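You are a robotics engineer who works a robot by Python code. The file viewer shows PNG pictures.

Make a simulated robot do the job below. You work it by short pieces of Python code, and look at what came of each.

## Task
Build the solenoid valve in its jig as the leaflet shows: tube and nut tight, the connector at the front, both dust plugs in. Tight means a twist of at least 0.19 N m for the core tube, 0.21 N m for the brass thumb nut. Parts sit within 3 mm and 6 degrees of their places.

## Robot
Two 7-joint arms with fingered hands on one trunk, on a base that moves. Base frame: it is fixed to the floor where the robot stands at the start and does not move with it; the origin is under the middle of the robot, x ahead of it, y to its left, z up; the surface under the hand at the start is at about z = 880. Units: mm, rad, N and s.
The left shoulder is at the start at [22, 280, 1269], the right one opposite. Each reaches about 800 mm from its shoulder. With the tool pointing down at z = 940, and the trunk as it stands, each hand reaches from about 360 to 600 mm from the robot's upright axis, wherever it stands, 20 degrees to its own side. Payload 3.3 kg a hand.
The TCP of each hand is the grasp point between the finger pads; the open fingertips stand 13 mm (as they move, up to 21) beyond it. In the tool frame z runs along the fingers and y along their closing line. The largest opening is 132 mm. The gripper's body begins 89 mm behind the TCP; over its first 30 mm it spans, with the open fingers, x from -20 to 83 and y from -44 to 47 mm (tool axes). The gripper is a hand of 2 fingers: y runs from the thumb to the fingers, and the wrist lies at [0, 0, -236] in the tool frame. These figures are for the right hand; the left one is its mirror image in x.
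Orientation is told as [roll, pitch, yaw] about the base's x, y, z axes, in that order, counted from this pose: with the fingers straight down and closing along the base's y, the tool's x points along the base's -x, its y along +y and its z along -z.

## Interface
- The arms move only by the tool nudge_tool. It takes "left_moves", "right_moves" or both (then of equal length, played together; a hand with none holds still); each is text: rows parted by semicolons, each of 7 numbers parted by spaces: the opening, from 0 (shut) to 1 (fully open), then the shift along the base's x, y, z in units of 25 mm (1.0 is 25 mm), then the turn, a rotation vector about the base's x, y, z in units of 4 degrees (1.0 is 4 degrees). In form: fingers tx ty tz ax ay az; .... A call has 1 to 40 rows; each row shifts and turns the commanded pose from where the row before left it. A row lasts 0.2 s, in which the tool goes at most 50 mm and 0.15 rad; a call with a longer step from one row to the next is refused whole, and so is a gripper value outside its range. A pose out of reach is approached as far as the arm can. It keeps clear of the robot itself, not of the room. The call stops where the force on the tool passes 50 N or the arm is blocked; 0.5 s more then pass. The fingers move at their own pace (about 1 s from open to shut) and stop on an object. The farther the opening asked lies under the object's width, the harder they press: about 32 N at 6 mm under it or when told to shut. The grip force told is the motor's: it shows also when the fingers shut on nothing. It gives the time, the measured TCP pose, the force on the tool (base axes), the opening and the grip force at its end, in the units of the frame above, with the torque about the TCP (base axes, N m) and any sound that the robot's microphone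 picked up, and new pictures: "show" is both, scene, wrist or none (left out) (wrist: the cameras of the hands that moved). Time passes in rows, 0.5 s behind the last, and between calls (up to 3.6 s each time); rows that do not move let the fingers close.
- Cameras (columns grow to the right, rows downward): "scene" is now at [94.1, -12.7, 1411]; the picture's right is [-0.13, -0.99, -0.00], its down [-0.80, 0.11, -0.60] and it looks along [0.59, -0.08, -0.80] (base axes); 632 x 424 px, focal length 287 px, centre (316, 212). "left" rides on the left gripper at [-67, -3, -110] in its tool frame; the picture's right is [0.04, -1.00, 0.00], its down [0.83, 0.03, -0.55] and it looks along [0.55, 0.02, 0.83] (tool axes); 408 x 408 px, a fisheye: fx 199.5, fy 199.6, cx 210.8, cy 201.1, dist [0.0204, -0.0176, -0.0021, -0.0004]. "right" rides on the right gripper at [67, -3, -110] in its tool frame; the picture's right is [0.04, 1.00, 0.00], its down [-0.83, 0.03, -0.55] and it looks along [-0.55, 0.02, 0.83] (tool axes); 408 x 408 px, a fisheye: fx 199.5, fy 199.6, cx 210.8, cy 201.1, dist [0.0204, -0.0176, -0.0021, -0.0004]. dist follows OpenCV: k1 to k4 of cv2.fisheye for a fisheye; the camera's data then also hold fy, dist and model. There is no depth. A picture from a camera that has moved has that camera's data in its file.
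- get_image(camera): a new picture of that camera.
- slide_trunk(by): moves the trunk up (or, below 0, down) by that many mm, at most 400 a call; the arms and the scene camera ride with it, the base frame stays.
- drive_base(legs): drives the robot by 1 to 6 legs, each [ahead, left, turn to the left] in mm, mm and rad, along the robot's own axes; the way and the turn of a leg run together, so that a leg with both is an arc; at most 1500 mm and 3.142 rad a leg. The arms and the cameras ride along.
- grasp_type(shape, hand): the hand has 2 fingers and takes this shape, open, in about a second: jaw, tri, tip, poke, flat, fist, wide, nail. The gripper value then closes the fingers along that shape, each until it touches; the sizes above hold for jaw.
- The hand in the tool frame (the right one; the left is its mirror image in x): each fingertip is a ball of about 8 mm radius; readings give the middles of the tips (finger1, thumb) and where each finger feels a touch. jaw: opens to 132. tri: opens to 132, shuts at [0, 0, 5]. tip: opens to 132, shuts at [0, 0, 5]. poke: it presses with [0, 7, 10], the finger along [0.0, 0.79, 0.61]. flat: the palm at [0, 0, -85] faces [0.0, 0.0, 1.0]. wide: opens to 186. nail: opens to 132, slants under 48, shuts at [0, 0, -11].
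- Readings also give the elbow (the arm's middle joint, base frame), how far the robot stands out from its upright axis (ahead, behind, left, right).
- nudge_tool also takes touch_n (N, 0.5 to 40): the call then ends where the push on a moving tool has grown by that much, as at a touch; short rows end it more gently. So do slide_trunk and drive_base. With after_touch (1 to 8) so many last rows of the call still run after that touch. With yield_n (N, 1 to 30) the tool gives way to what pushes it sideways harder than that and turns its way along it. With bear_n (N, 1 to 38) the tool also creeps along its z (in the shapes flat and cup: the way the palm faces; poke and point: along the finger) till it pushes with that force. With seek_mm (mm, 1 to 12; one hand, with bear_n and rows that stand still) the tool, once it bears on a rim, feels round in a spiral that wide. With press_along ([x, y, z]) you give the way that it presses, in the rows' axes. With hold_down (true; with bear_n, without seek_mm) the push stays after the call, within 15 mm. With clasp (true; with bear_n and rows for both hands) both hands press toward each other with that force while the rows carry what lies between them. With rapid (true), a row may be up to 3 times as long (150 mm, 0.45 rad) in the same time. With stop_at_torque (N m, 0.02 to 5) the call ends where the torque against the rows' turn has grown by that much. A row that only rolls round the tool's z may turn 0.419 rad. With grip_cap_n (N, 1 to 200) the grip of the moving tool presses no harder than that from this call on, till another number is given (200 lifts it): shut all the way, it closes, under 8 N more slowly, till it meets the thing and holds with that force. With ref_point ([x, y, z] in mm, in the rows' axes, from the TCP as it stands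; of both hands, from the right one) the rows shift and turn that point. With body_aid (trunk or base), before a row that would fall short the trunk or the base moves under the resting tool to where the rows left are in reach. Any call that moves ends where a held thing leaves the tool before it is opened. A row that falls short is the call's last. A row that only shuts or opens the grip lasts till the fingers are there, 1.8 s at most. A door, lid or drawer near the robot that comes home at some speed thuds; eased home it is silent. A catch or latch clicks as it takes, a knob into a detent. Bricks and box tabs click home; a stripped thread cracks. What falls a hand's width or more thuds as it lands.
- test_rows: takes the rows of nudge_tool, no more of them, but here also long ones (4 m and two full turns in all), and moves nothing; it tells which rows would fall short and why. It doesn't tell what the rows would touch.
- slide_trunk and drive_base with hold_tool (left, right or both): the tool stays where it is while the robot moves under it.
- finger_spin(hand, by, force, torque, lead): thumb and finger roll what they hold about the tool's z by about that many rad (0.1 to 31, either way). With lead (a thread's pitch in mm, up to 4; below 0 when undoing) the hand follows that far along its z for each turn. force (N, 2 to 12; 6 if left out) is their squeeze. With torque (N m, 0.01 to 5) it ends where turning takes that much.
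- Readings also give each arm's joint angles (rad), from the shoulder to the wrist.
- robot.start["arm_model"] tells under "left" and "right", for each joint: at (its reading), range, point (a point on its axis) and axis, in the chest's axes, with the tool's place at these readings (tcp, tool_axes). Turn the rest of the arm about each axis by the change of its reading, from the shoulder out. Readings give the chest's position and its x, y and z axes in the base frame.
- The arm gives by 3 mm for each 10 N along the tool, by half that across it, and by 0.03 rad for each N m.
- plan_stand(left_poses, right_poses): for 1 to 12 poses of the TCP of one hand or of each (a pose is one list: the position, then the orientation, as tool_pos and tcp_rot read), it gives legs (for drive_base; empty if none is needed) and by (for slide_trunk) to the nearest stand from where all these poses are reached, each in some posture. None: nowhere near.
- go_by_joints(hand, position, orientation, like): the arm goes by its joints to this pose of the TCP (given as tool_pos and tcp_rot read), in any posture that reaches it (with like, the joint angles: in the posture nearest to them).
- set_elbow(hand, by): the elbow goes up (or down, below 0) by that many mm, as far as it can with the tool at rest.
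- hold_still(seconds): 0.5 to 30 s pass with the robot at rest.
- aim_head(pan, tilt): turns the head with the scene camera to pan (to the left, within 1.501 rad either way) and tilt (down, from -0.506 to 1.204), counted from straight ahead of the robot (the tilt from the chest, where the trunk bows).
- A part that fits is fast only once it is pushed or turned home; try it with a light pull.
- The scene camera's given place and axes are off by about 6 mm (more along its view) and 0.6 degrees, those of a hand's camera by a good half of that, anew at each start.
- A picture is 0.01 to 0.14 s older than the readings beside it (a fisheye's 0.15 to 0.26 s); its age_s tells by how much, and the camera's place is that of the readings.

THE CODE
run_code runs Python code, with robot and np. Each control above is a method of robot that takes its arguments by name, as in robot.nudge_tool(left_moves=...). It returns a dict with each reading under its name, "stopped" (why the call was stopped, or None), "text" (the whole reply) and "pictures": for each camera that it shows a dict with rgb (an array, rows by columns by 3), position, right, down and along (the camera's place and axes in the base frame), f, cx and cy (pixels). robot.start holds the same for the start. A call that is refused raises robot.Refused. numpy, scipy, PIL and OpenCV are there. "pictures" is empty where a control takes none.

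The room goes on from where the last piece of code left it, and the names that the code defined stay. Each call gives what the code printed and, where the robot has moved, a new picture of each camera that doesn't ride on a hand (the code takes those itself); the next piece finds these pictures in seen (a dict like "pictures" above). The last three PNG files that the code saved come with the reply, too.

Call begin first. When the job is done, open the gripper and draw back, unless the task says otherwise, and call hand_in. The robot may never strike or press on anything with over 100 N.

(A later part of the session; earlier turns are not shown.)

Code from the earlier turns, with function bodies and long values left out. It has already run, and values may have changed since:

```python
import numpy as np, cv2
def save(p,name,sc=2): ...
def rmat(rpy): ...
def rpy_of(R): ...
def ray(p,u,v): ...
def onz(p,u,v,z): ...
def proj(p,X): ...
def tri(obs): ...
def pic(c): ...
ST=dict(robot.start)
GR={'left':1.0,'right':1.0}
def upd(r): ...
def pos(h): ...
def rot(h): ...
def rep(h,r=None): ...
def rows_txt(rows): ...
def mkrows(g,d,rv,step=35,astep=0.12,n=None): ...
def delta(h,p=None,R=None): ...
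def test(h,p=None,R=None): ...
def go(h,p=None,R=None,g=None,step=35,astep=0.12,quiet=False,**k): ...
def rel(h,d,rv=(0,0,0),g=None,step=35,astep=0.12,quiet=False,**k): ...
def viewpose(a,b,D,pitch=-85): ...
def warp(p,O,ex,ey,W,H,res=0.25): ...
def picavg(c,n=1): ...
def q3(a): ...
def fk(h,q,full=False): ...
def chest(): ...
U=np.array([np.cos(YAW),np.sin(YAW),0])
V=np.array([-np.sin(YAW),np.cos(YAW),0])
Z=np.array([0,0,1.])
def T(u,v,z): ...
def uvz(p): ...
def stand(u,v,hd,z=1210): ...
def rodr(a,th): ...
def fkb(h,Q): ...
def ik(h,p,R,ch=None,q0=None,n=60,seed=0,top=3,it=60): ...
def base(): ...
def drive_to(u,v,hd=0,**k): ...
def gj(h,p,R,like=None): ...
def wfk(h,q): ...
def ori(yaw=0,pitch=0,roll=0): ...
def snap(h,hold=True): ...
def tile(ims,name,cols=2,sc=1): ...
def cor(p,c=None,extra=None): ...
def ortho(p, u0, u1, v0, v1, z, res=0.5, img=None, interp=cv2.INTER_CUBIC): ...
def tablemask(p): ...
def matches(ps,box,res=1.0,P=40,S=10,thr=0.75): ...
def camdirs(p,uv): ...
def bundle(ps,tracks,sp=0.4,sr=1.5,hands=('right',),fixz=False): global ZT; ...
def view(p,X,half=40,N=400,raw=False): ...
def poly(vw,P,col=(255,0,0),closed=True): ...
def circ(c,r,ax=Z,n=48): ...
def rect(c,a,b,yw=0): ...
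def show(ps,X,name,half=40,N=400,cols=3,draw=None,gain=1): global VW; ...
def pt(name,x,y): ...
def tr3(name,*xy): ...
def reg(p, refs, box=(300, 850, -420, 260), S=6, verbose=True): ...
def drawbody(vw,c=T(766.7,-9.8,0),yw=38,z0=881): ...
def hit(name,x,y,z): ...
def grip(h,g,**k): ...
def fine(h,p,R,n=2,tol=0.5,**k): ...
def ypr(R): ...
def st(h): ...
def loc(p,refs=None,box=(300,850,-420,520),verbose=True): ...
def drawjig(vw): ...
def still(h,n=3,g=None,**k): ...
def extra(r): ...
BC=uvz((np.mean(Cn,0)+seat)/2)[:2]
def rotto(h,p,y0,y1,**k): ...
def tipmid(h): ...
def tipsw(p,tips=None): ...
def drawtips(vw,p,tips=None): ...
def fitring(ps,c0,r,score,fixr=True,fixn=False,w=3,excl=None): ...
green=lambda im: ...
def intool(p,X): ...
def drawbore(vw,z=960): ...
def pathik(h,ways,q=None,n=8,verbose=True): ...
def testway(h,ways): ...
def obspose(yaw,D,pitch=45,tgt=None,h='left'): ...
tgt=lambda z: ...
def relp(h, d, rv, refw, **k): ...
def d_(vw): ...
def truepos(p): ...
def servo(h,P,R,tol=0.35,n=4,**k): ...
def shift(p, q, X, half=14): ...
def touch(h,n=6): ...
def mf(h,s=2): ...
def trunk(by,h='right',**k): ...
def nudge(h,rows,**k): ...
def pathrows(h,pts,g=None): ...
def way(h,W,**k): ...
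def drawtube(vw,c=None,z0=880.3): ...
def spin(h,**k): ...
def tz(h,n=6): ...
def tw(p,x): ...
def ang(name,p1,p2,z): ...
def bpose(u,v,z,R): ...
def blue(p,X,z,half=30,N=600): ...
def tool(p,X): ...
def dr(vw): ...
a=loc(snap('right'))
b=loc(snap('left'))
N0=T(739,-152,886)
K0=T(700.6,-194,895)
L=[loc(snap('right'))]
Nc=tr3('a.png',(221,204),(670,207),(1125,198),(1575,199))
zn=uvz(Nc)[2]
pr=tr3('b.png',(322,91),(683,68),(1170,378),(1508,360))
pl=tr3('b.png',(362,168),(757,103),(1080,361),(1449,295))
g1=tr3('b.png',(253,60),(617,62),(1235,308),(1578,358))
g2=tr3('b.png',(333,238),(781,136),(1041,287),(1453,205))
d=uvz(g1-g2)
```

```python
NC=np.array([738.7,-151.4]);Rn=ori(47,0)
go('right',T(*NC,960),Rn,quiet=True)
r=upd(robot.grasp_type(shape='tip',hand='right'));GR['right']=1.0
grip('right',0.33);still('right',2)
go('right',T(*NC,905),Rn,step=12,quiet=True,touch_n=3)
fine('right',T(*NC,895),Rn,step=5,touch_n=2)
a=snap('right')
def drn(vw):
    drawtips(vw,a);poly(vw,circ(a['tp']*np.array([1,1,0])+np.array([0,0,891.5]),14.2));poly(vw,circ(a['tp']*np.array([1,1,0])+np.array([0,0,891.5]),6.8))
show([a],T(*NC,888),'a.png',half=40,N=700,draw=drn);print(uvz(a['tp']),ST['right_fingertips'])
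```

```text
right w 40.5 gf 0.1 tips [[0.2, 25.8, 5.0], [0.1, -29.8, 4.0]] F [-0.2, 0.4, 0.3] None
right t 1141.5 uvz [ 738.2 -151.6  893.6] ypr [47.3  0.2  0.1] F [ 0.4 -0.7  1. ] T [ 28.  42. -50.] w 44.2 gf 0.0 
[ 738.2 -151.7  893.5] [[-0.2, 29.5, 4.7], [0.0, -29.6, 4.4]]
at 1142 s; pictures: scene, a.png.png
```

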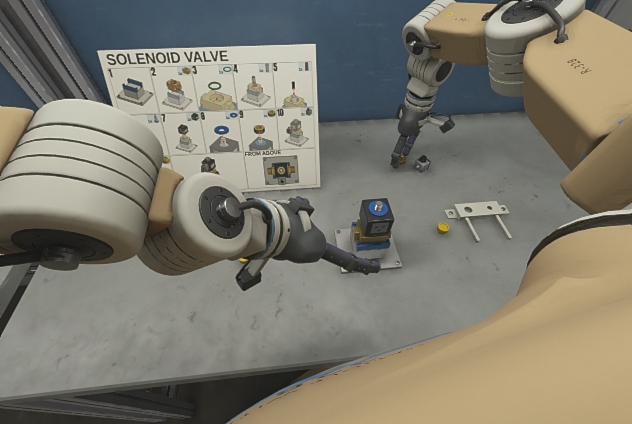

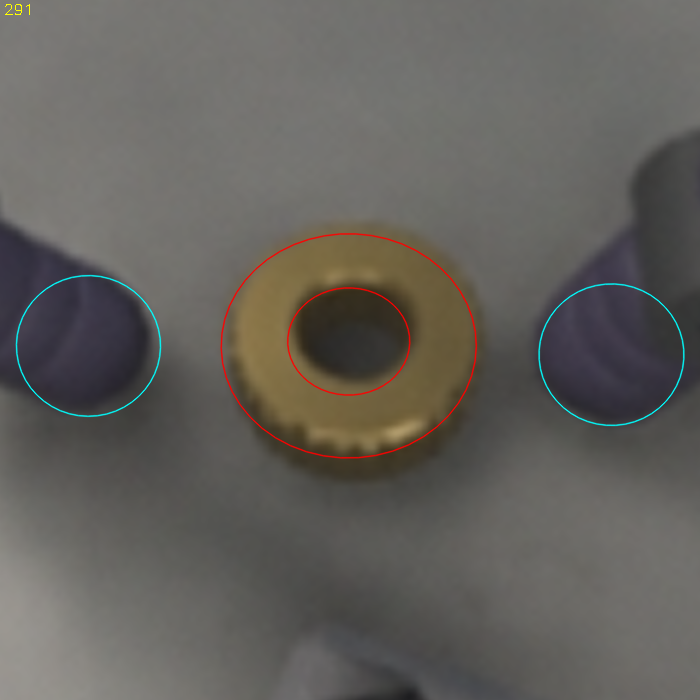

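```python
rel('right',rot('right')@np.array([-0.7,-0.5,0])-1.0*Z,quiet=True);st('right')
still('right',8,g=0,grip_cap_n=6);touch('right',5);st('right')
a=snap('right')
show([a],T(*NC,888),'a.png',half=40,N=700,draw=drn)
```

```text
right t 1142.5 uvz [ 738.1 -151.9  894.5] ypr [47.3  0.2  0.2] F [-0.4 -0.3  4.4] T [96. 87. 20.] w 42.8 gf 0.1 
t 1145.8 touch [[-0.08, 16.08, 6.78], [-1.12, -16.82, 8.04]] n 5 w 26.6 tips [[0.8, 20.7, 5.1], [-0.3, -19.5, 3.9]]
right t 1145.8 uvz [ 739.1 -150.5  894.2] ypr [47.3  0.1  0. ] F [ 0.9 -1.   4.7] T [-44.   6.   0.] w 26.6 gf 6.1
at 1146 s; pictures: scene, a.png.png
```

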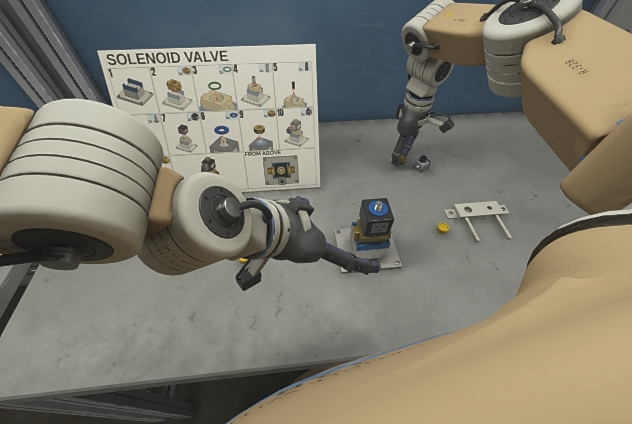

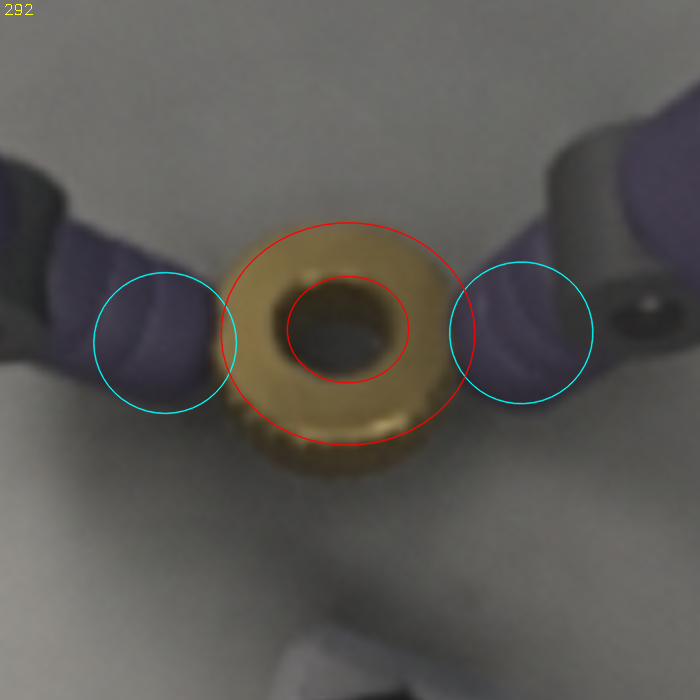

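```python
rel('right',20*Z,step=4,quiet=True);touch('right',5);mf('right',1);st('right')
a=snap('right')
def drt(vw,p,z=2.8,y=0,x=0):
    c=tw(p,[x,y,z]);poly(vw,circ(c,14.2,p['tR'][:,2]));poly(vw,circ(c,6.8,p['tR'][:,2]))
show([a],tw(a,[0,0,5]),'a.png',half=35,N=700,draw=lambda vw:drt(vw,a))
```

```text
t 1149.3 touch [[0.78, 14.54, 4.86], [-1.12, -13.94, 4.06]] n 5 w 26.2 tips [[0.8, 20.7, 5.1], [-0.3, -19.5, 3.9]]
mean F [0.02, -0.02, -0.56]
right t 1150.3 uvz [ 737.9 -152.   912.4] ypr [47.3  0.2  0. ] F [-0.5 -0.8 -0.9] T [-9. -3. 10.] w 26.2 gf 6.2
at 1151 s; pictures: scene, a.png.png
```

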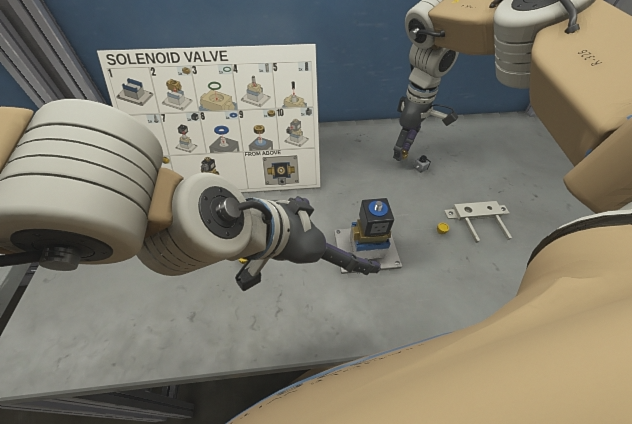

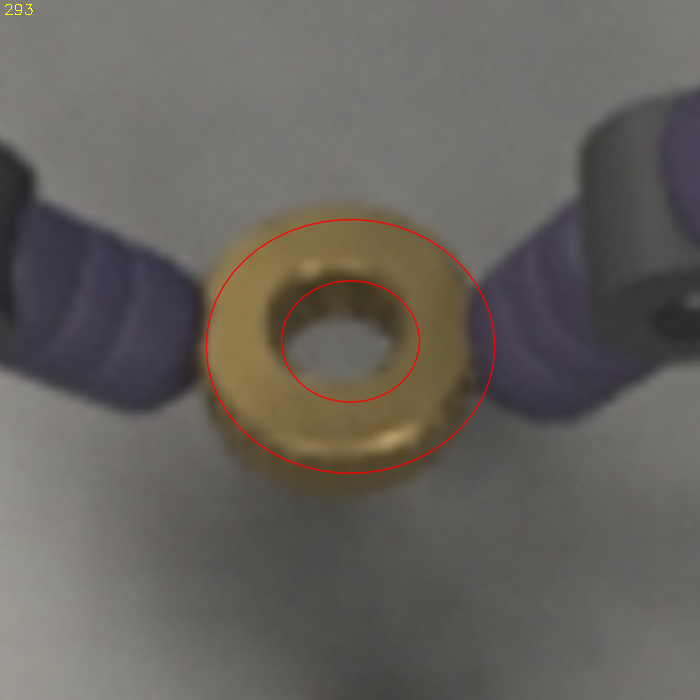

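```python
way('right',[(T(730,-150,980),Rn),(T(620,-100,1060),ori(90,0)),(T(*BC,1065),ori(150,0)),(T(*BC,1060),ori(185,0))],step=22)
touch('right',2);print(ST['right_joint angles'],ST['right_elbow'])
testway('right',[(T(*BC,1035),ori(185,0)),(T(*BC,1035),ori(270,0))])
testway('right',[(T(*BC,1035),ori(185,0)),(T(*BC,1030),ori(70,0)),(T(*BC,1028),ori(-55,0))])
```

```text
right t 1158.6 uvz [ 483.8   -3.  1059. ] ypr [-175.3   -0.1   -0.1] F [ 0.5 -0.  -0.9] T [  4. -41.  40.] w 24.9 gf 5.5 
t 1159.1 touch [[2.15, 14.1, 5.2], [-1.2, -14.15, 4.9]] n 2 w 24.8 tips [[-1.0, 19.5, 5.6], [-0.2, -21.2, 4.4]]
[2.433, 0.784, -2.117, 2.382, -1.216, 0.461, -1.267] [373.5, -353.3, 1411.3]
every row is in reach
right fingertips at the last pose, as now bent (base frame): [[473.0, -173.0, 1030.0], [435.0, -159.0, 1030.0]]
every row is in reach
right fingertips at the last pose, as now bent (base frame): [[473.0, -161.0, 1023.0], [435.0, -172.0, 1023.0]]
at 1159 s; pictures: scene
```

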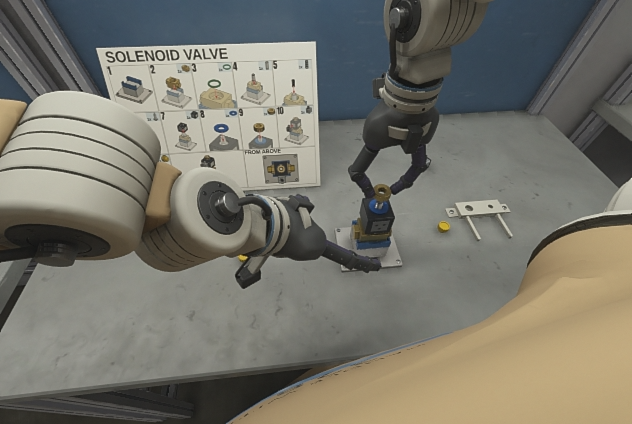

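```python
go('right',T(*BC,1046),ori(185,0),step=5,quiet=True,touch_n=2);st('right')
a=loc(snap('right'));b=loc(snap('left'))
def dr(vw):
    poly(vw,circ(T(*BC,1028),5.2));poly(vw,circ(T(*BC,uvz(a['tp'])[2]-2.8),14.2),(0,255,0));poly(vw,circ(T(*BC,uvz(a['tp'])[2]-2.8),6.8),(0,255,0))
show([a,b],T(*BC,1033),'a.png',half=30,N=600,draw=dr,gain=1.3)
```

```text
right t 1160.1 uvz [ 485.7   -5.4 1047.1] ypr [-175.     0.2   -0.1] F [-0.7  0.2 -0.7] T [ 19.   7. -10.] w 25.2 gf 5.3 
loc 294 93 read [ 485.4   -5.5 1047.2] true-read [ 0.2 -1.5  0.5] ex [ 1.5  0.2 -0.4 -0.4  0.1  0.4]
loc 295 25 read [ 427.1   79.7 1040.8] true-read [-1.1  0.4 -0.5] ex [-0.7 -0.7 -0.9  0.1 -0.4 -1.2]
at 1161 s; pictures: scene, a.png.png
```

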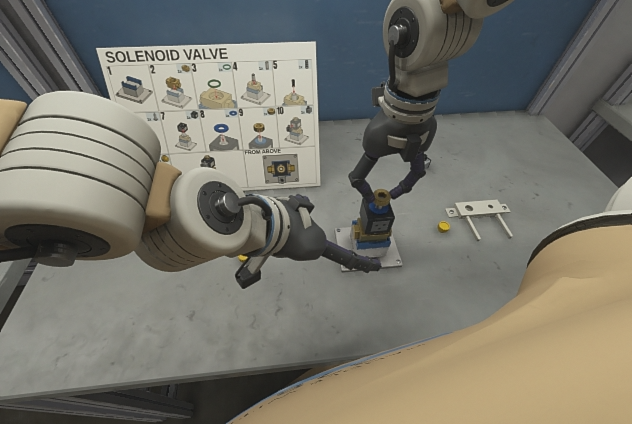

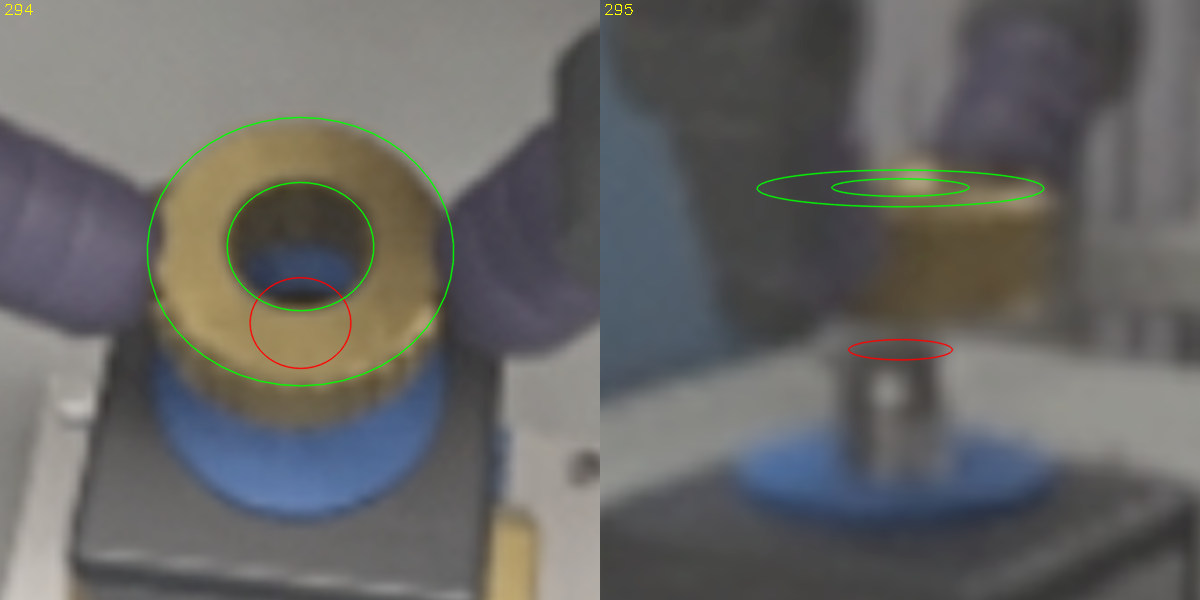

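```python
rel('right',1.8*U+0.6*V-1.5*Z,quiet=True);st('right')
a=loc(snap('right'));b=loc(snap('left'))
show([a,b],T(*BC,1033),'a.png',half=30,N=600,draw=dr,gain=1.3)
```

```text
right t 1161.8 uvz [ 486.1   -4.3 1045.2] ypr [-175.     0.2   -0.1] F [-0.9 -0.5 -0.3] T [-41.  -4. -10.] w 25.2 gf 5.3 
loc 296 89 read [ 486.8   -5.  1045.9] true-read [-1.1 -0.6  0.1] ex [ 0.5  0.7  0.5 -2.7 -0.8  0.9]
loc 297 26 read [ 427.1   79.6 1040.8] true-read [-1.1  0.5 -0.6] ex [-0.6 -0.7 -0.8  0.3 -0.2 -1.1]
at 1163 s; pictures: scene, a.png.png
```

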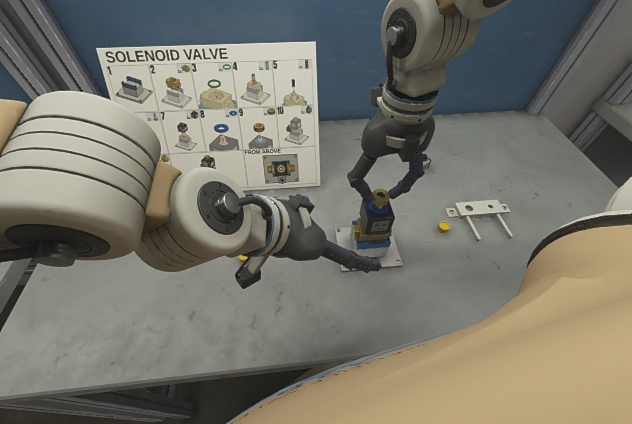

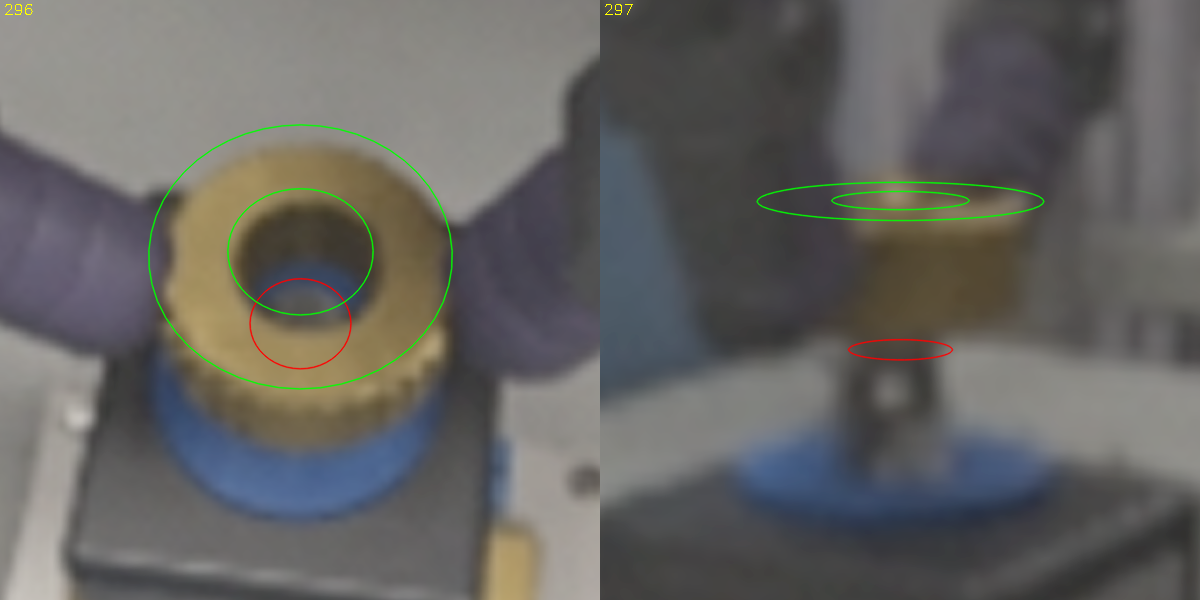

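```python
rel('right',-8*Z,step=1,touch_n=2,quiet=True);st('right');mf('right',1);touch('right',3)
a=loc(snap('right'));b=loc(snap('left'))
show([a,b],T(*BC,1030),'a.png',half=30,N=600,gain=1.3)
```

```text
right t 1164.8 uvz [ 485.8   -3.2 1038.3] ypr [-174.9    0.3   -0.1] F [-0.3 -0.9 -0.5] T [  0.   0. -10.] w 25.3 gf 5.9 
mean F [-0.37, 0.2, -0.52]
t 1166.8 touch [[-0.03, 14.13, 4.67], [0.07, -14.23, 5.0]] n 3 w 24.6 tips [[0.3, 19.6, 4.8], [0.2, -19.8, 5.3]]
loc 298 97 read [ 485.8   -3.2 1038.2] true-read [-0.2 -0.2  0.5] ex [ 0.2  0.5 -0.4  0.1 -0.5  0.4]
loc 299 27 read [ 427.1   79.7 1040.8] true-read [-1.2  0.3 -0.5] ex [-0.7 -0.6 -0.8  0.3 -0.7 -1.1]
at 1168 s; pictures: scene, a.png.png
```

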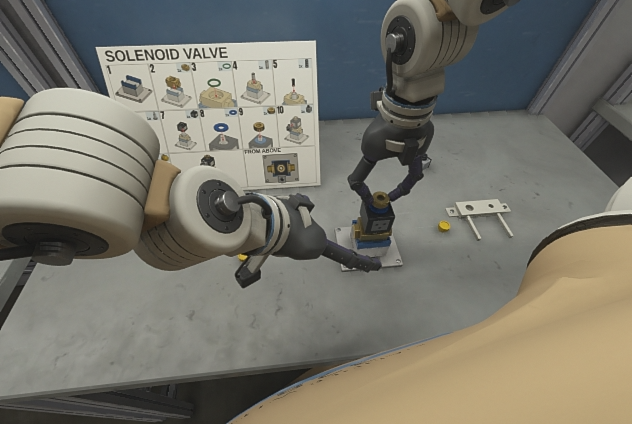

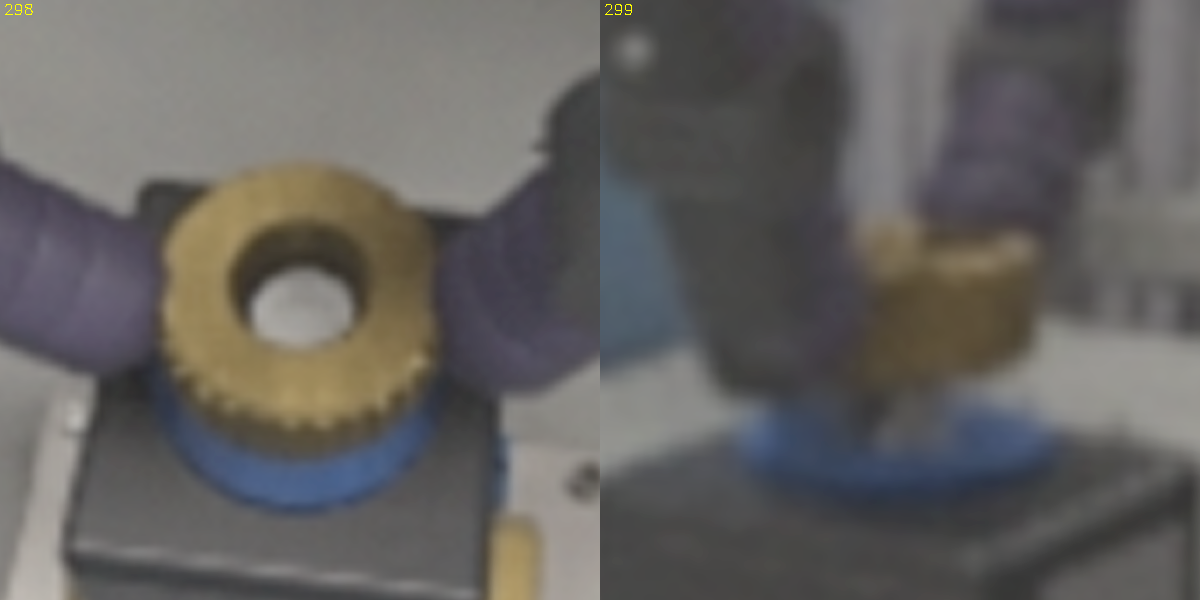

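```python
rel('right',-6*Z,step=0.8,touch_n=2,quiet=True);st('right');mf('right',1);touch('right',3)
a=loc(snap('right'));b=loc(snap('left'))
show([a,b],T(*BC,1025),'a.png',half=30,N=600,gain=1.3)
```

```text
!! stopped in row 3 (right hand): the force on the tool changed by as much as was asked; the commanded pose now lies on the row's line, as far along as the tool got
right t 1169.0 uvz [ 486.2   -3.8 1036. ] ypr [-174.9    0.2   -0.1] F [-0.7 -0.8  1.3] T [-22.   3.  10.] w 24.8 gf 6.0 stopped in row 3 (right hand): the force on the tool changed by as much as was asked; the commanded pose now lies on the row's line, as far along as the tool got
mean F [-0.31, -0.95, 1.36]
t 1170.9 touch [[0.23, 15.0, 4.83], [0.07, -13.27, 4.77]] n 3 w 24.8 tips [[0.0, 21.4, 4.9], [0.2, -19.8, 5.3]]
loc 300 102 read [ 486.1   -3.7 1036. ] true-read [-1.   0.   0.1] ex [-0.2  0.8  0.4 -0.8  0.5  0. ]
loc 301 24 read [ 427.1   79.6 1040.8] true-read [-1.1  0.3 -0.6] ex [-0.7 -0.8 -0.7 -0.1 -0.3 -0.9]
at 1172 s; pictures: scene, a.png.png
```

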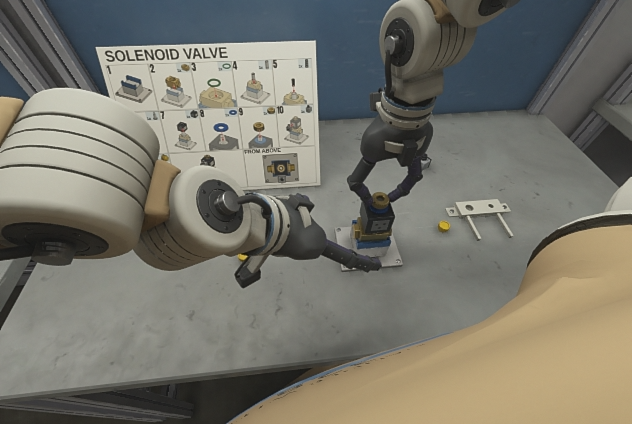

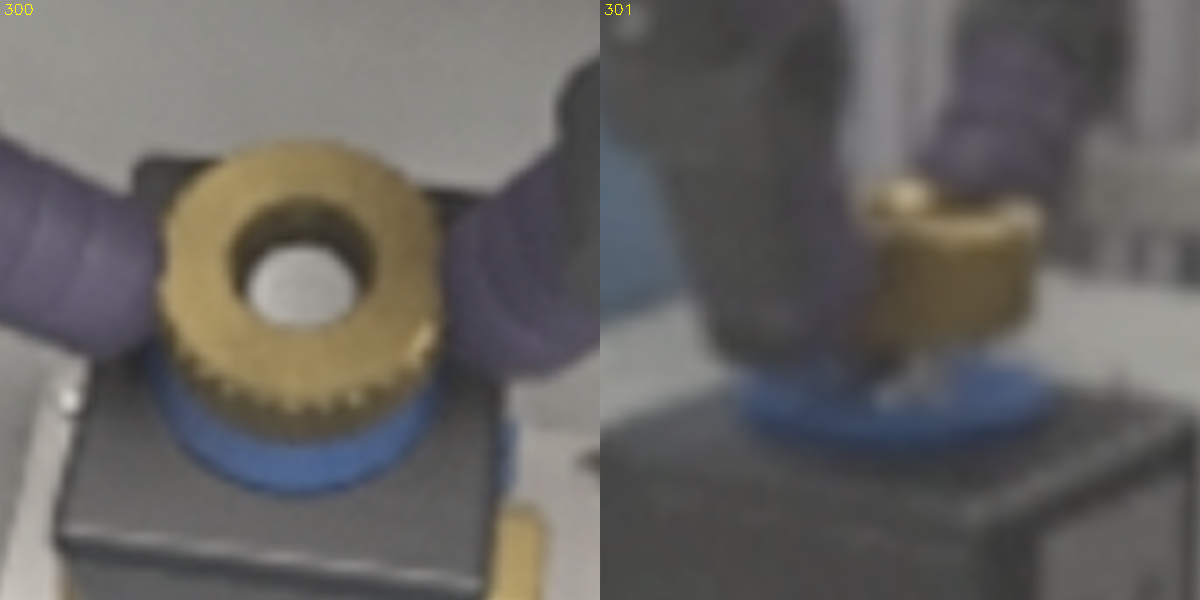

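```python
def turn(h,deg,**k):
    r=rel(h,[0,0,0],[0,0,np.radians(deg)],astep=0.12,quiet=True,**k);st(h);return r
for i in range(4):
    r=turn('right',-58,bear_n=2,stop_at_torque=0.1)
    m=touch('right',2)
    if r['stopped'] or m is None or abs(m[:,0]).max()>3.5: break
a=loc(snap('right'));b=loc(snap('left'))
show([a,b],T(*BC,1025),'a.png',half=30,N=600,gain=1.3)
```

```text
right t 1174.2 uvz [ 486.4   -4.  1035.5] ypr [126.7   0.1   0. ] F [ 2.1 -2.2  1.5] T [-57. -20.  20.] w 24.8 gf 5.8 
t 1174.7 touch [[0.4, 15.2, 5.1], [-0.3, -13.5, 4.1]] n 2 w 24.8 tips [[0.0, 21.4, 4.9], [0.2, -19.2, 3.7]]
right t 1177.0 uvz [ 487.    -3.6 1035.2] ypr [69.   0.2  0.1] F [ 0.3 -2.9  1.1] T [-25. -19.  40.] w 24.4 gf 5.9 
t 1177.6 touch [[0.05, 13.6, 5.45], [0.5, -13.1, 4.95]] n 2 w 24.4 tips [[-0.9, 19.7, 5.0], [0.5, -20.7, 4.9]]
right t 1179.9 uvz [ 487.2   -3.7 1035. ] ypr [11.1  0.3 -0.1] F [-1.  -2.9  0.8] T [-48.  15.  20.] w 24.3 gf 5.8 
t 1180.4 touch [[-0.15, 14.05, 4.8], [0.1, -14.05, 5.1]] n 2 w 24.3 tips [[-0.9, 19.7, 5.0], [0.5, -20.7, 4.9]]
right t 1182.6 uvz [ 485.9   -3.2 1035.6] ypr [-47.    0.1  -0.1] F [-1.2 -3.5  1.2] T [-7. 19. 20.] w 24.1 gf 6.0 
t 1183.2 touch [[0.2, 13.2, 5.4], [0.0, -14.4, 4.85]] n 2 w 24.1 tips [[0.2, 18.6, 4.7], [-0.1, -20.8, 5.2]]
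loc 302 39 read [ 485.9   -3.1 1035.7] true-read [-0.  -0.3 -0.4] ex [-0.1  0.   0.5  0.9 -0.7  0.2]
loc 303 26 read [ 427.    79.6 1040.8] true-read [-1.2  0.4 -0.5] ex [-0.8 -0.7 -0.9  0.3 -0.6 -0.5]
at 1184 s; pictures: scene, a.png.png
```

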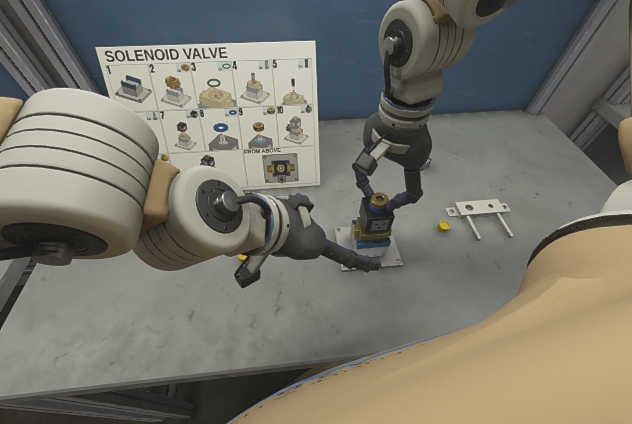

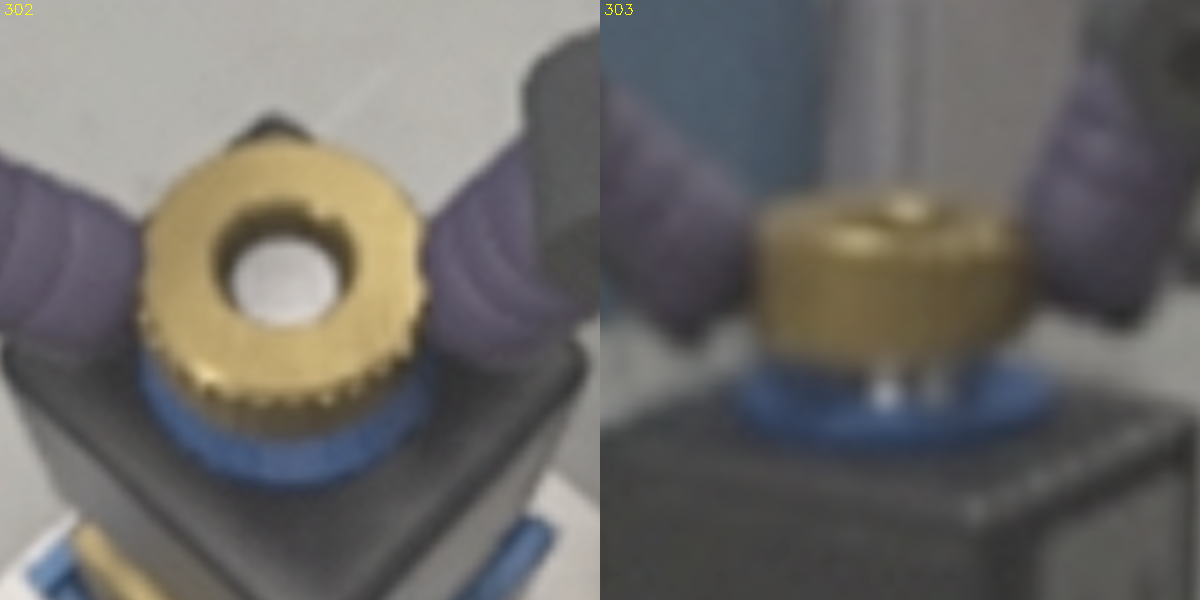

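```python
AX=np.array([486.0,-4.5])
def unwind(h,y0,y1,z,g=0.34):
    grip(h,g);still(h,2)
    n=int(np.ceil(abs(y1-y0)/110))
    for y in np.linspace(y0,y1,n+1)[1:]:
        r=go(h,T(*AX,z),ori(y,0),astep=0.25,quiet=True)
        if r['stopped']: raise RuntimeError(r['stopped'])
    fine(h,T(*AX,z),ori(y1,0))
def stroke(h,deg,n=4,cap=7,tq=0.08):
    still(h,6,g=0,grip_cap_n=cap);m=touch(h,3)
    for i in range(n):
        r=turn(h,-deg/n,bear_n=2,stop_at_torque=tq)
        if r['stopped']: break
    touch(h,2);return r
unwind('right',-47,265,1034)
b0=snap('left')
r=stroke('right',312)
b=snap('left')
show([b0,b],T(*BC,1025),'a.png',half=30,N=600,gain=1.3)
```

```text
right w 45.3 gf 0.0 tips [[-0.2, 30.2, 4.8], [-0.2, -32.4, 4.2]] F [-0.2, 0.6, 1.3] None
right t 1192.6 uvz [ 486.1   -4.4 1034.4] ypr [-95.2  -0.2   0. ] F [-0.3 -0.1 -1. ] T [-22. -29.  40.] w 44.4 gf 0.1 
t 1196.4 touch [[0.9, 12.87, 5.23], [-0.3, -15.23, 4.43]] n 3 w 24.0 tips [[-0.2, 19.0, 6.1], [0.0, -21.2, 5.0]]
right t 1199.3 uvz [ 487.1   -5.3 1031.9] ypr [-172.9   -0.5    0. ] F [-2.4  2.8  2.1] T [34. 23. 30.] w 24.3 gf 6.9 
right t 1202.2 uvz [ 486.8   -5.9 1031.2] ypr [108.7  -0.2   0.3] F [-2.6  1.5  1. ] T [18. 38. 30.] w 24.9 gf 7.2 
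right t 1205.0 uvz [ 486.8   -6.3 1030.7] ypr [30.9  0.1  0.3] F [-2.2  1.4  1.7] T [21. 60. 50.] w 25.1 gf 7.6 
right t 1207.9 uvz [ 485.5   -4.9 1030.9] ypr [-47.4  -0.3   0.1] F [-3.   1.5  2. ] T [50. 39. 40.] w 25.1 gf 6.6 
t 1208.5 touch [[-0.3, 13.9, 4.85], [-0.05, -14.2, 3.7]] n 2 w 25.1 tips [[0.0, 19.2, 4.7], [0.4, -19.8, 3.4]]
at 1209 s; pictures: scene, a.png.png
```

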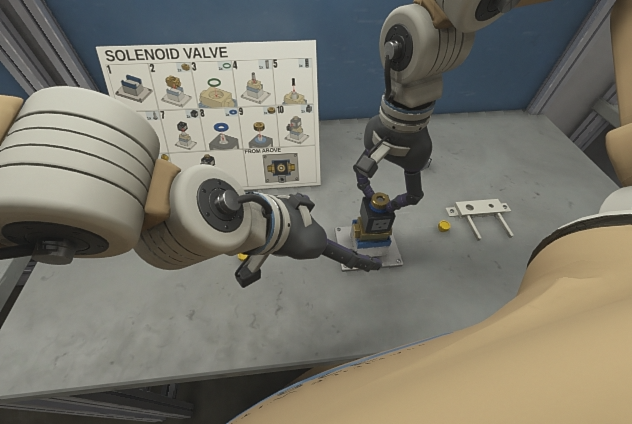

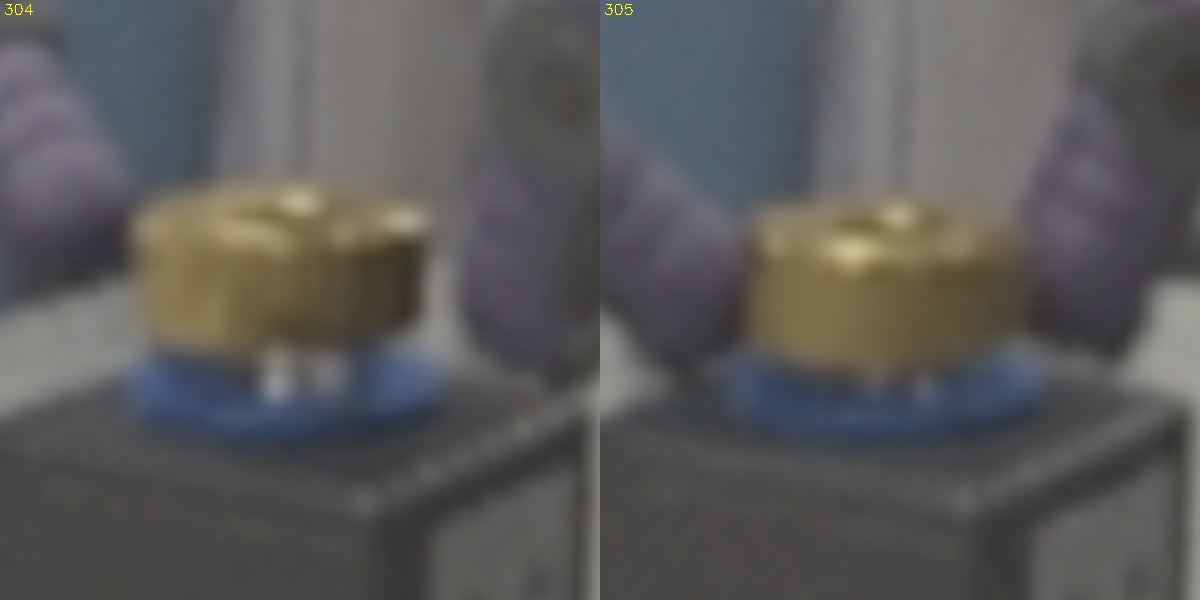

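```python
AX=np.array([485.6,-4.7]);L=[]
for z in (1031,1030):
    unwind('right',ypr(rot('right'))[0],265,z)
    r=stroke('right',312,n=3)
    L.append(snap('left'))
    if r['stopped']: break
show(L,T(*BC,1025),'a.png',half=30,N=600,gain=1.3)
```

```text
right w 45.0 gf 0.1 tips [[-0.1, 29.8, 4.8], [-0.2, -31.1, 5.7]] F [0.2, 0.0, -0.9] None
right t 1217.6 uvz [ 486.3   -4.7 1031.9] ypr [-95.   -0.1   0.2] F [ 0.2  0.3 -0.6] T [ 13. -38.  10.] w 45.0 gf 0.0 
t 1220.7 touch [[-0.17, 13.07, 4.8], [-0.87, -16.1, 3.97]] n 3 w 25.7 tips [[0.5, 18.4, 4.8], [-0.9, -22.3, 3.8]]
right t 1224.4 uvz [ 485.4   -4.4 1029.6] ypr [161.   -0.1   0.2] F [ 1.2 -2.5  1.9] T [-98.   8.  70.] w 26.5 gf 7.1 
right t 1228.1 uvz [ 485.8   -3.7 1029.4] ypr [57.1  0.3  0.3] F [-4.  -1.4 -0.2] T [ -6. -13.  50.] w 25.7 gf 7.1 
right t 1231.7 uvz [ 487.1   -3.1 1027.8] ypr [-47.    0.4  -0.1] F [-2.1  2.2  1.5] T [22. -3. 30.] w 25.5 gf 6.8 
t 1232.2 touch [[0.3, 12.85, 3.7], [-0.3, -15.15, 5.35]] n 2 w 25.5 tips [[-0.6, 17.5, 3.4], [-0.8, -21.1, 5.1]]
right w 44.4 gf 0.0 tips [[-0.1, 30.1, 5.4], [0.2, -30.8, 4.6]] F [0.4, 0.4, -0.1] None
right t 1241.4 uvz [ 487.5   -5.  1029.8] ypr [-95.   0.   0.] F [-0.2 -0.5 -0.4] T [ -9. -35. -20.] w 45.4 gf 0.1 
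t 1244.5 touch [[-0.23, 13.2, 5.33], [-0.03, -16.2, 3.93]] n 3 w 25.2 tips [[-0.1, 18.6, 5.1], [-0.4, -22.0, 3.9]]
right t 1248.1 uvz [ 486.8   -5.9 1028.1] ypr [160.7   0.    0.4] F [-2.3 -2.4  0.2] T [-42.  28.  40.] w 25.0 gf 7.1 
right t 1251.9 uvz [ 485.    -5.  1027.8] ypr [56.6  0.2  0.5] F [-3.6  0.3  2.3] T [-2. 95. 40.] w 25.3 gf 6.8 
right t 1255.6 uvz [ 485.6   -3.  1027.7] ypr [-47.    0.3   0.1] F [-0.3  2.9  0.8] T [-41.  -4.  50.] w 24.8 gf 7.3 
t 1256.4 touch [[0.5, 11.8, 4.8], [-1.25, -17.85, 7.35]] n 2 w 24.8 tips [[-0.3, 18.5, 5.3], [0.1, -22.9, 3.7]]
at 1257 s; pictures: scene, a.png.png
```

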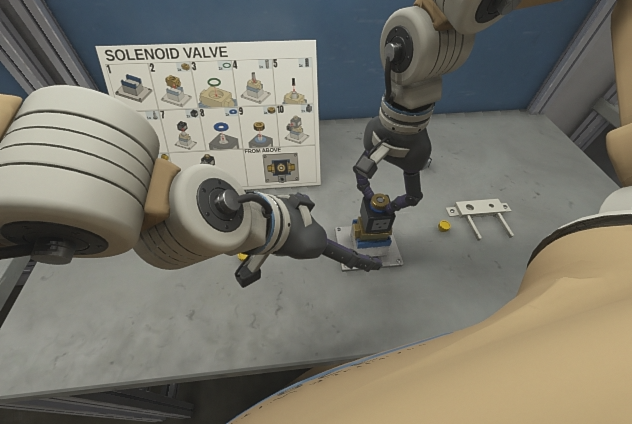

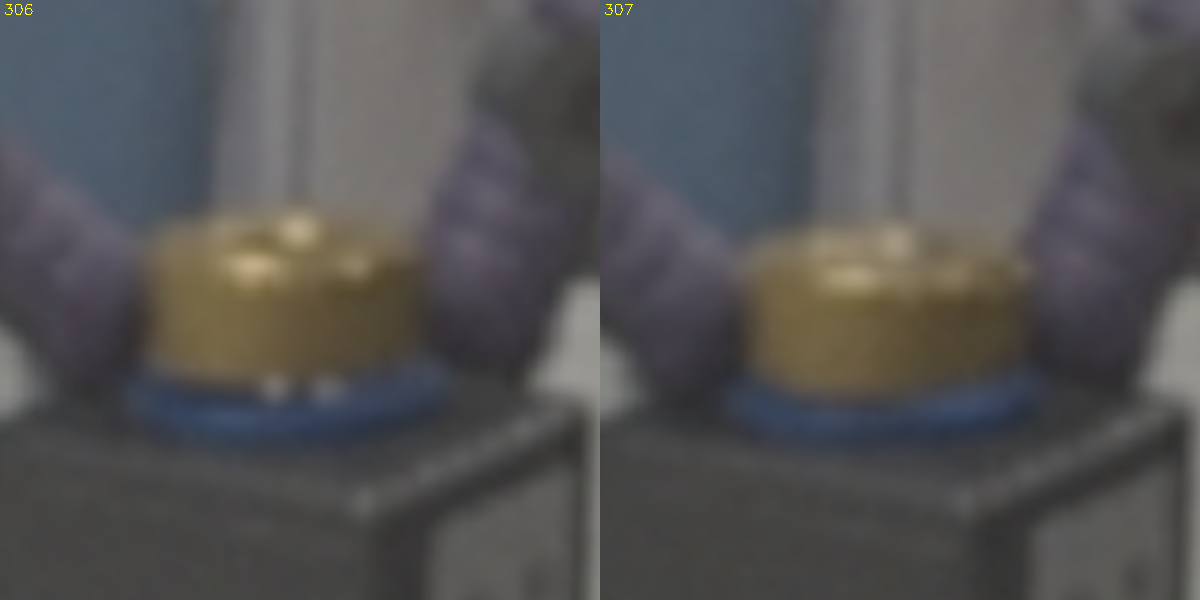

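```python
AX=np.array([485.4,-4.4])
grip('right',0.34);rel('right',2.5*Z,quiet=True)
unwind('right',ypr(rot('right'))[0],265,1029.8)
still('right',6,g=0,grip_cap_n=10);touch('right',3)
for i in range(6):
    r=turn('right',-52,stop_at_torque=0.06);t_=tz('right',3);print('   tz',round(t_,3))
    if r['stopped'] or t_>0.09: break
touch('right',2)
b=snap('left');a=loc(snap('right'))
show([a,b],T(*BC,1020),'a.png',half=40,N=600,gain=1.3)
```

```text
right w 51.2 gf 0.0 tips [[-0.5, 33.3, 5.3], [-0.4, -31.7, 4.6]] F [-1.3, 0.5, -0.3] None
right w 45.0 gf 0.0 tips [[-0.3, 30.0, 4.7], [-0.2, -31.2, 5.0]] F [1.2, 0.3, 0.2] None
right t 1267.3 uvz [ 485.7   -5.9 1029. ] ypr [-95.4  -0.1   0.2] F [ 0.3  0.4 -0.1] T [-28. -10.   0.] w 45.3 gf 0.0 
t 1270.2 touch [[1.0, 13.67, 4.77], [0.9, -14.27, 4.7]] n 3 w 24.0 tips [[-0.2, 18.6, 5.4], [0.0, -20.1, 3.5]]
right t 1272.2 uvz [ 486.1   -5.4 1028.9] ypr [-147.5    0.5    0.2] F [-2.4 -0.5  0.3] T [12. 57. 40.] w 24.0 gf 10.2 
   tz 0.037
right t 1275.2 uvz [ 485.4   -5.4 1028.6] ypr [161.   -0.3   0.1] F [-1.5  1.4  0.1] T [ 6. 44. 40.] w 23.4 gf 9.9 
   tz 0.04
right t 1278.0 uvz [ 486.1   -4.8 1027.3] ypr [108.6   0.1   0.4] F [-2.5  2.1  0.6] T [ 26. -12.  10.] w 23.7 gf 9.8 
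   tz 0.023
right t 1280.8 uvz [ 486.1   -5.  1027.5] ypr [56.9 -0.1  0.4] F [0.1 1.  0.1] T [-16. -16.  30.] w 22.4 gf 4.6 
   tz 0.02
right t 1283.8 uvz [ 486.4   -5.2 1027.6] ypr [4.4 0.  0.5] F [-1.7  0.8  0.5] T [-16.  16.  10.] w 22.9 gf 4.3 
   tz 0.047
!! stopped in row 8 (right hand): the torque grew by the amount asked; the commanded pose is now the measured one
right t 1287.0 uvz [ 486.5   -5.9 1029.2] ypr [-46.9   0.5   0.3] F [-1.3  0.3  0.2] T [ 38.  13. 100.] w 23.3 gf 10.2 stopped in row 8 (right hand): the torque grew by the amount asked; the commanded pose is now the measured one
   tz 0.063
t 1288.5 touch [[-0.6, 14.05, 4.65], [1.25, -13.85, 4.95]] n 2 w 23.3 tips [[0.2, 19.5, 5.0], [-0.1, -20.5, 5.9]]
loc 309 34 read [ 486.8   -6.  1029.4] true-read [ 0.2 -0.2 -0.1] ex [-0.1  0.2  0.3  0.1  0.5 -0.2]
at 1290 s; pictures: scene, a.png.png
```

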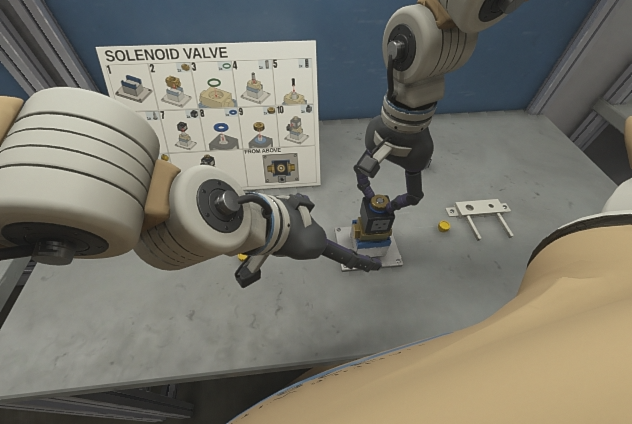

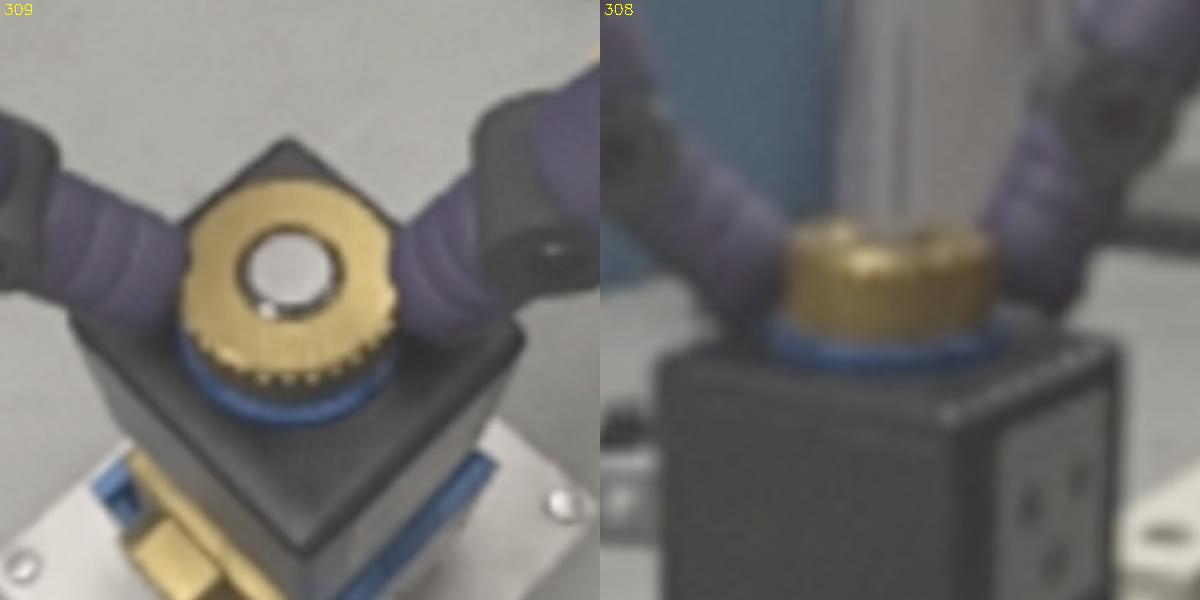

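```python
def coilyaw(name,pts,z=1012):
    P=np.array([hit(name,x,y,z) for x,y in pts])[:,:2];o=[]
    for i in range(len(P)-1):
        d=P[i+1]-P[i];o.append(((np.degrees(np.arctan2(d[1],d[0]))+45)%90-45,np.linalg.norm(d)))
    print(np.round(o,1).tolist(),P.mean(0).round(1))
coilyaw('a.png',[(68,322),(303,555),(523,338),(288,137)])
AX=np.array([485.6,-5.0])
unwind('right',-47,20,1028.8);bias=tz('right',8);print('bias',bias)
still('right',6,g=0,grip_cap_n=10);touch('right',4)
a=loc(snap('right'));b=snap('left')
show([a,b],T(*BC,1020),'a.png',half=40,N=600,gain=1.3)
```

```text
[[-0.2, 46.4], [-1.1, 43.0], [-1.5, 47.4]] [484.5  -3.8]
right w 43.8 gf 0.0 tips [[0.6, 30.5, 6.3], [0.2, -31.1, 4.7]] F [-0.7, 0.7, 0.2] None
right t 1293.9 uvz [ 485.9   -4.9 1028.6] ypr [20.1  0.1 -0.2] F [ 0.4  0.  -0.1] T [ -6. -13.  10.] w 43.8 gf 0.1 
bias -0.00875
t 1299.7 touch [[-0.3, 16.02, 4.92], [0.4, -11.8, 4.93]] n 4 w 24.4 tips [[-0.2, 22.3, 5.5], [0.3, -18.5, 4.7]]
loc 310 67 read [ 486.    -4.9 1028.9] true-read [-0.6  0.6  0.3] ex [ 0.7 -0.  -0.4  0.4  0.4  1.2]
at 1301 s; pictures: scene, a.png.png
```

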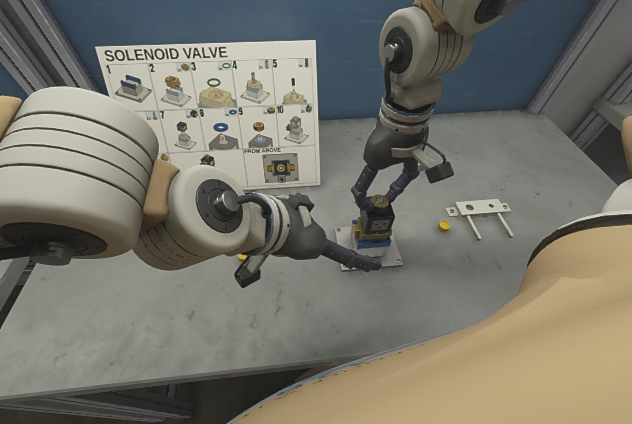

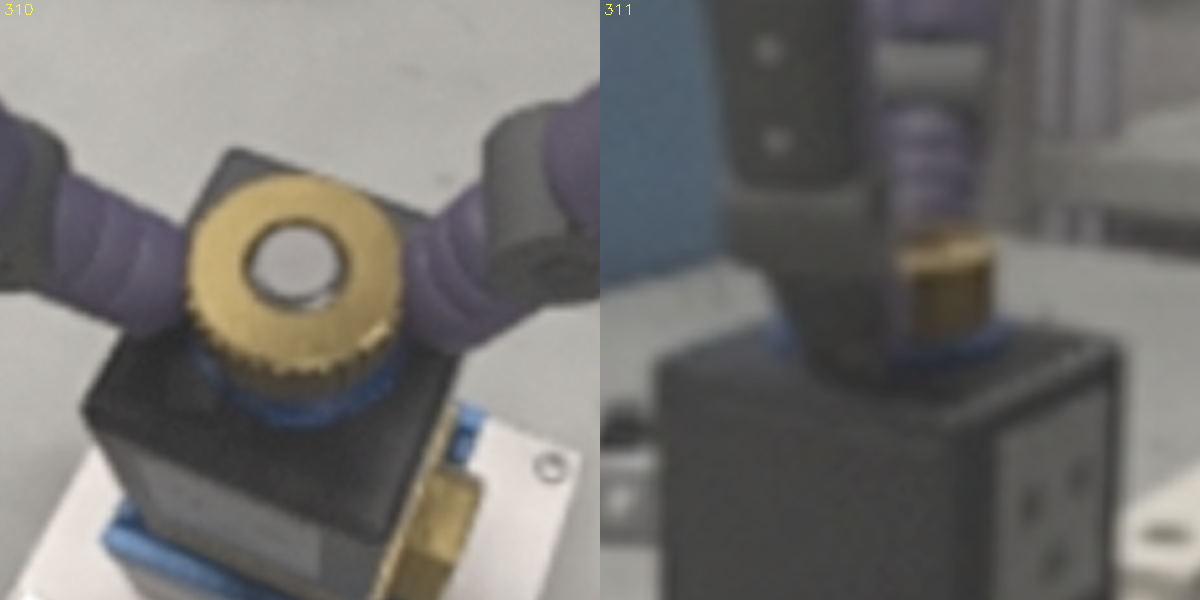

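```python
still('right',4,g=0,grip_cap_n=30);m=touch('right',4)
L=[]
for i in range(6):
    c=pos('right')+rot('right')@np.array([0,m[:,1].mean(),0])
    r=relp('right',[0,0,0],[0,0,np.radians(-5)],c,astep=0.03,stop_at_torque=0.12)
    t_=tz('right',5);print(i,'yaw',ypr(rot('right'))[0],'tz',round(t_,3),'F',uvz(ST['right_ft_force']),ST['right_touch'])
    if i%2==1: L.append(snap('left'))
    if t_>0.24: break
L.append(snap('left'))
a=loc(snap('right'))
show([a,L[-1]],T(*BC,1020),'a.png',half=40,N=600,gain=1.3)
```

```text
t 1302.8 touch [[-0.25, 16.05, 5.22], [0.25, -11.7, 5.0]] n 4 w 23.7 tips [[0.2, 21.2, 5.1], [-0.2, -17.7, 4.6]]
0 yaw 15.202816536518824 tz 0.16 F [ 1.1 -2.   0. ] [[0.9, 16.4, 4.5], [-0.8, -12.1, 4.1]]
1 yaw 10.103492159854495 tz 0.2 F [ 1.7 -2.9  0.5] [[0.8, 16.2, 4.5], [0.1, -11.5, 3.3]]
2 yaw 5.233350901242502 tz 0.214 F [ 2.3 -2.3  1. ] [[0.5, 16.1, 4.4], [-0.4, -11.4, 4.0]]
3 yaw 0.4205054221435826 tz 0.25 F [ 1.9 -2.8 -0.4] [[-1.0, 16.3, 4.0], [1.4, -11.1, 3.8]]
loc 315 72 read [ 485.4   -4.9 1028.2] true-read [ 1.   0.3 -0. ] ex [ 0.2  0.6  0.6 -1.6  0.2 -1.2]
at 1315 s; pictures: scene, a.png.png
```

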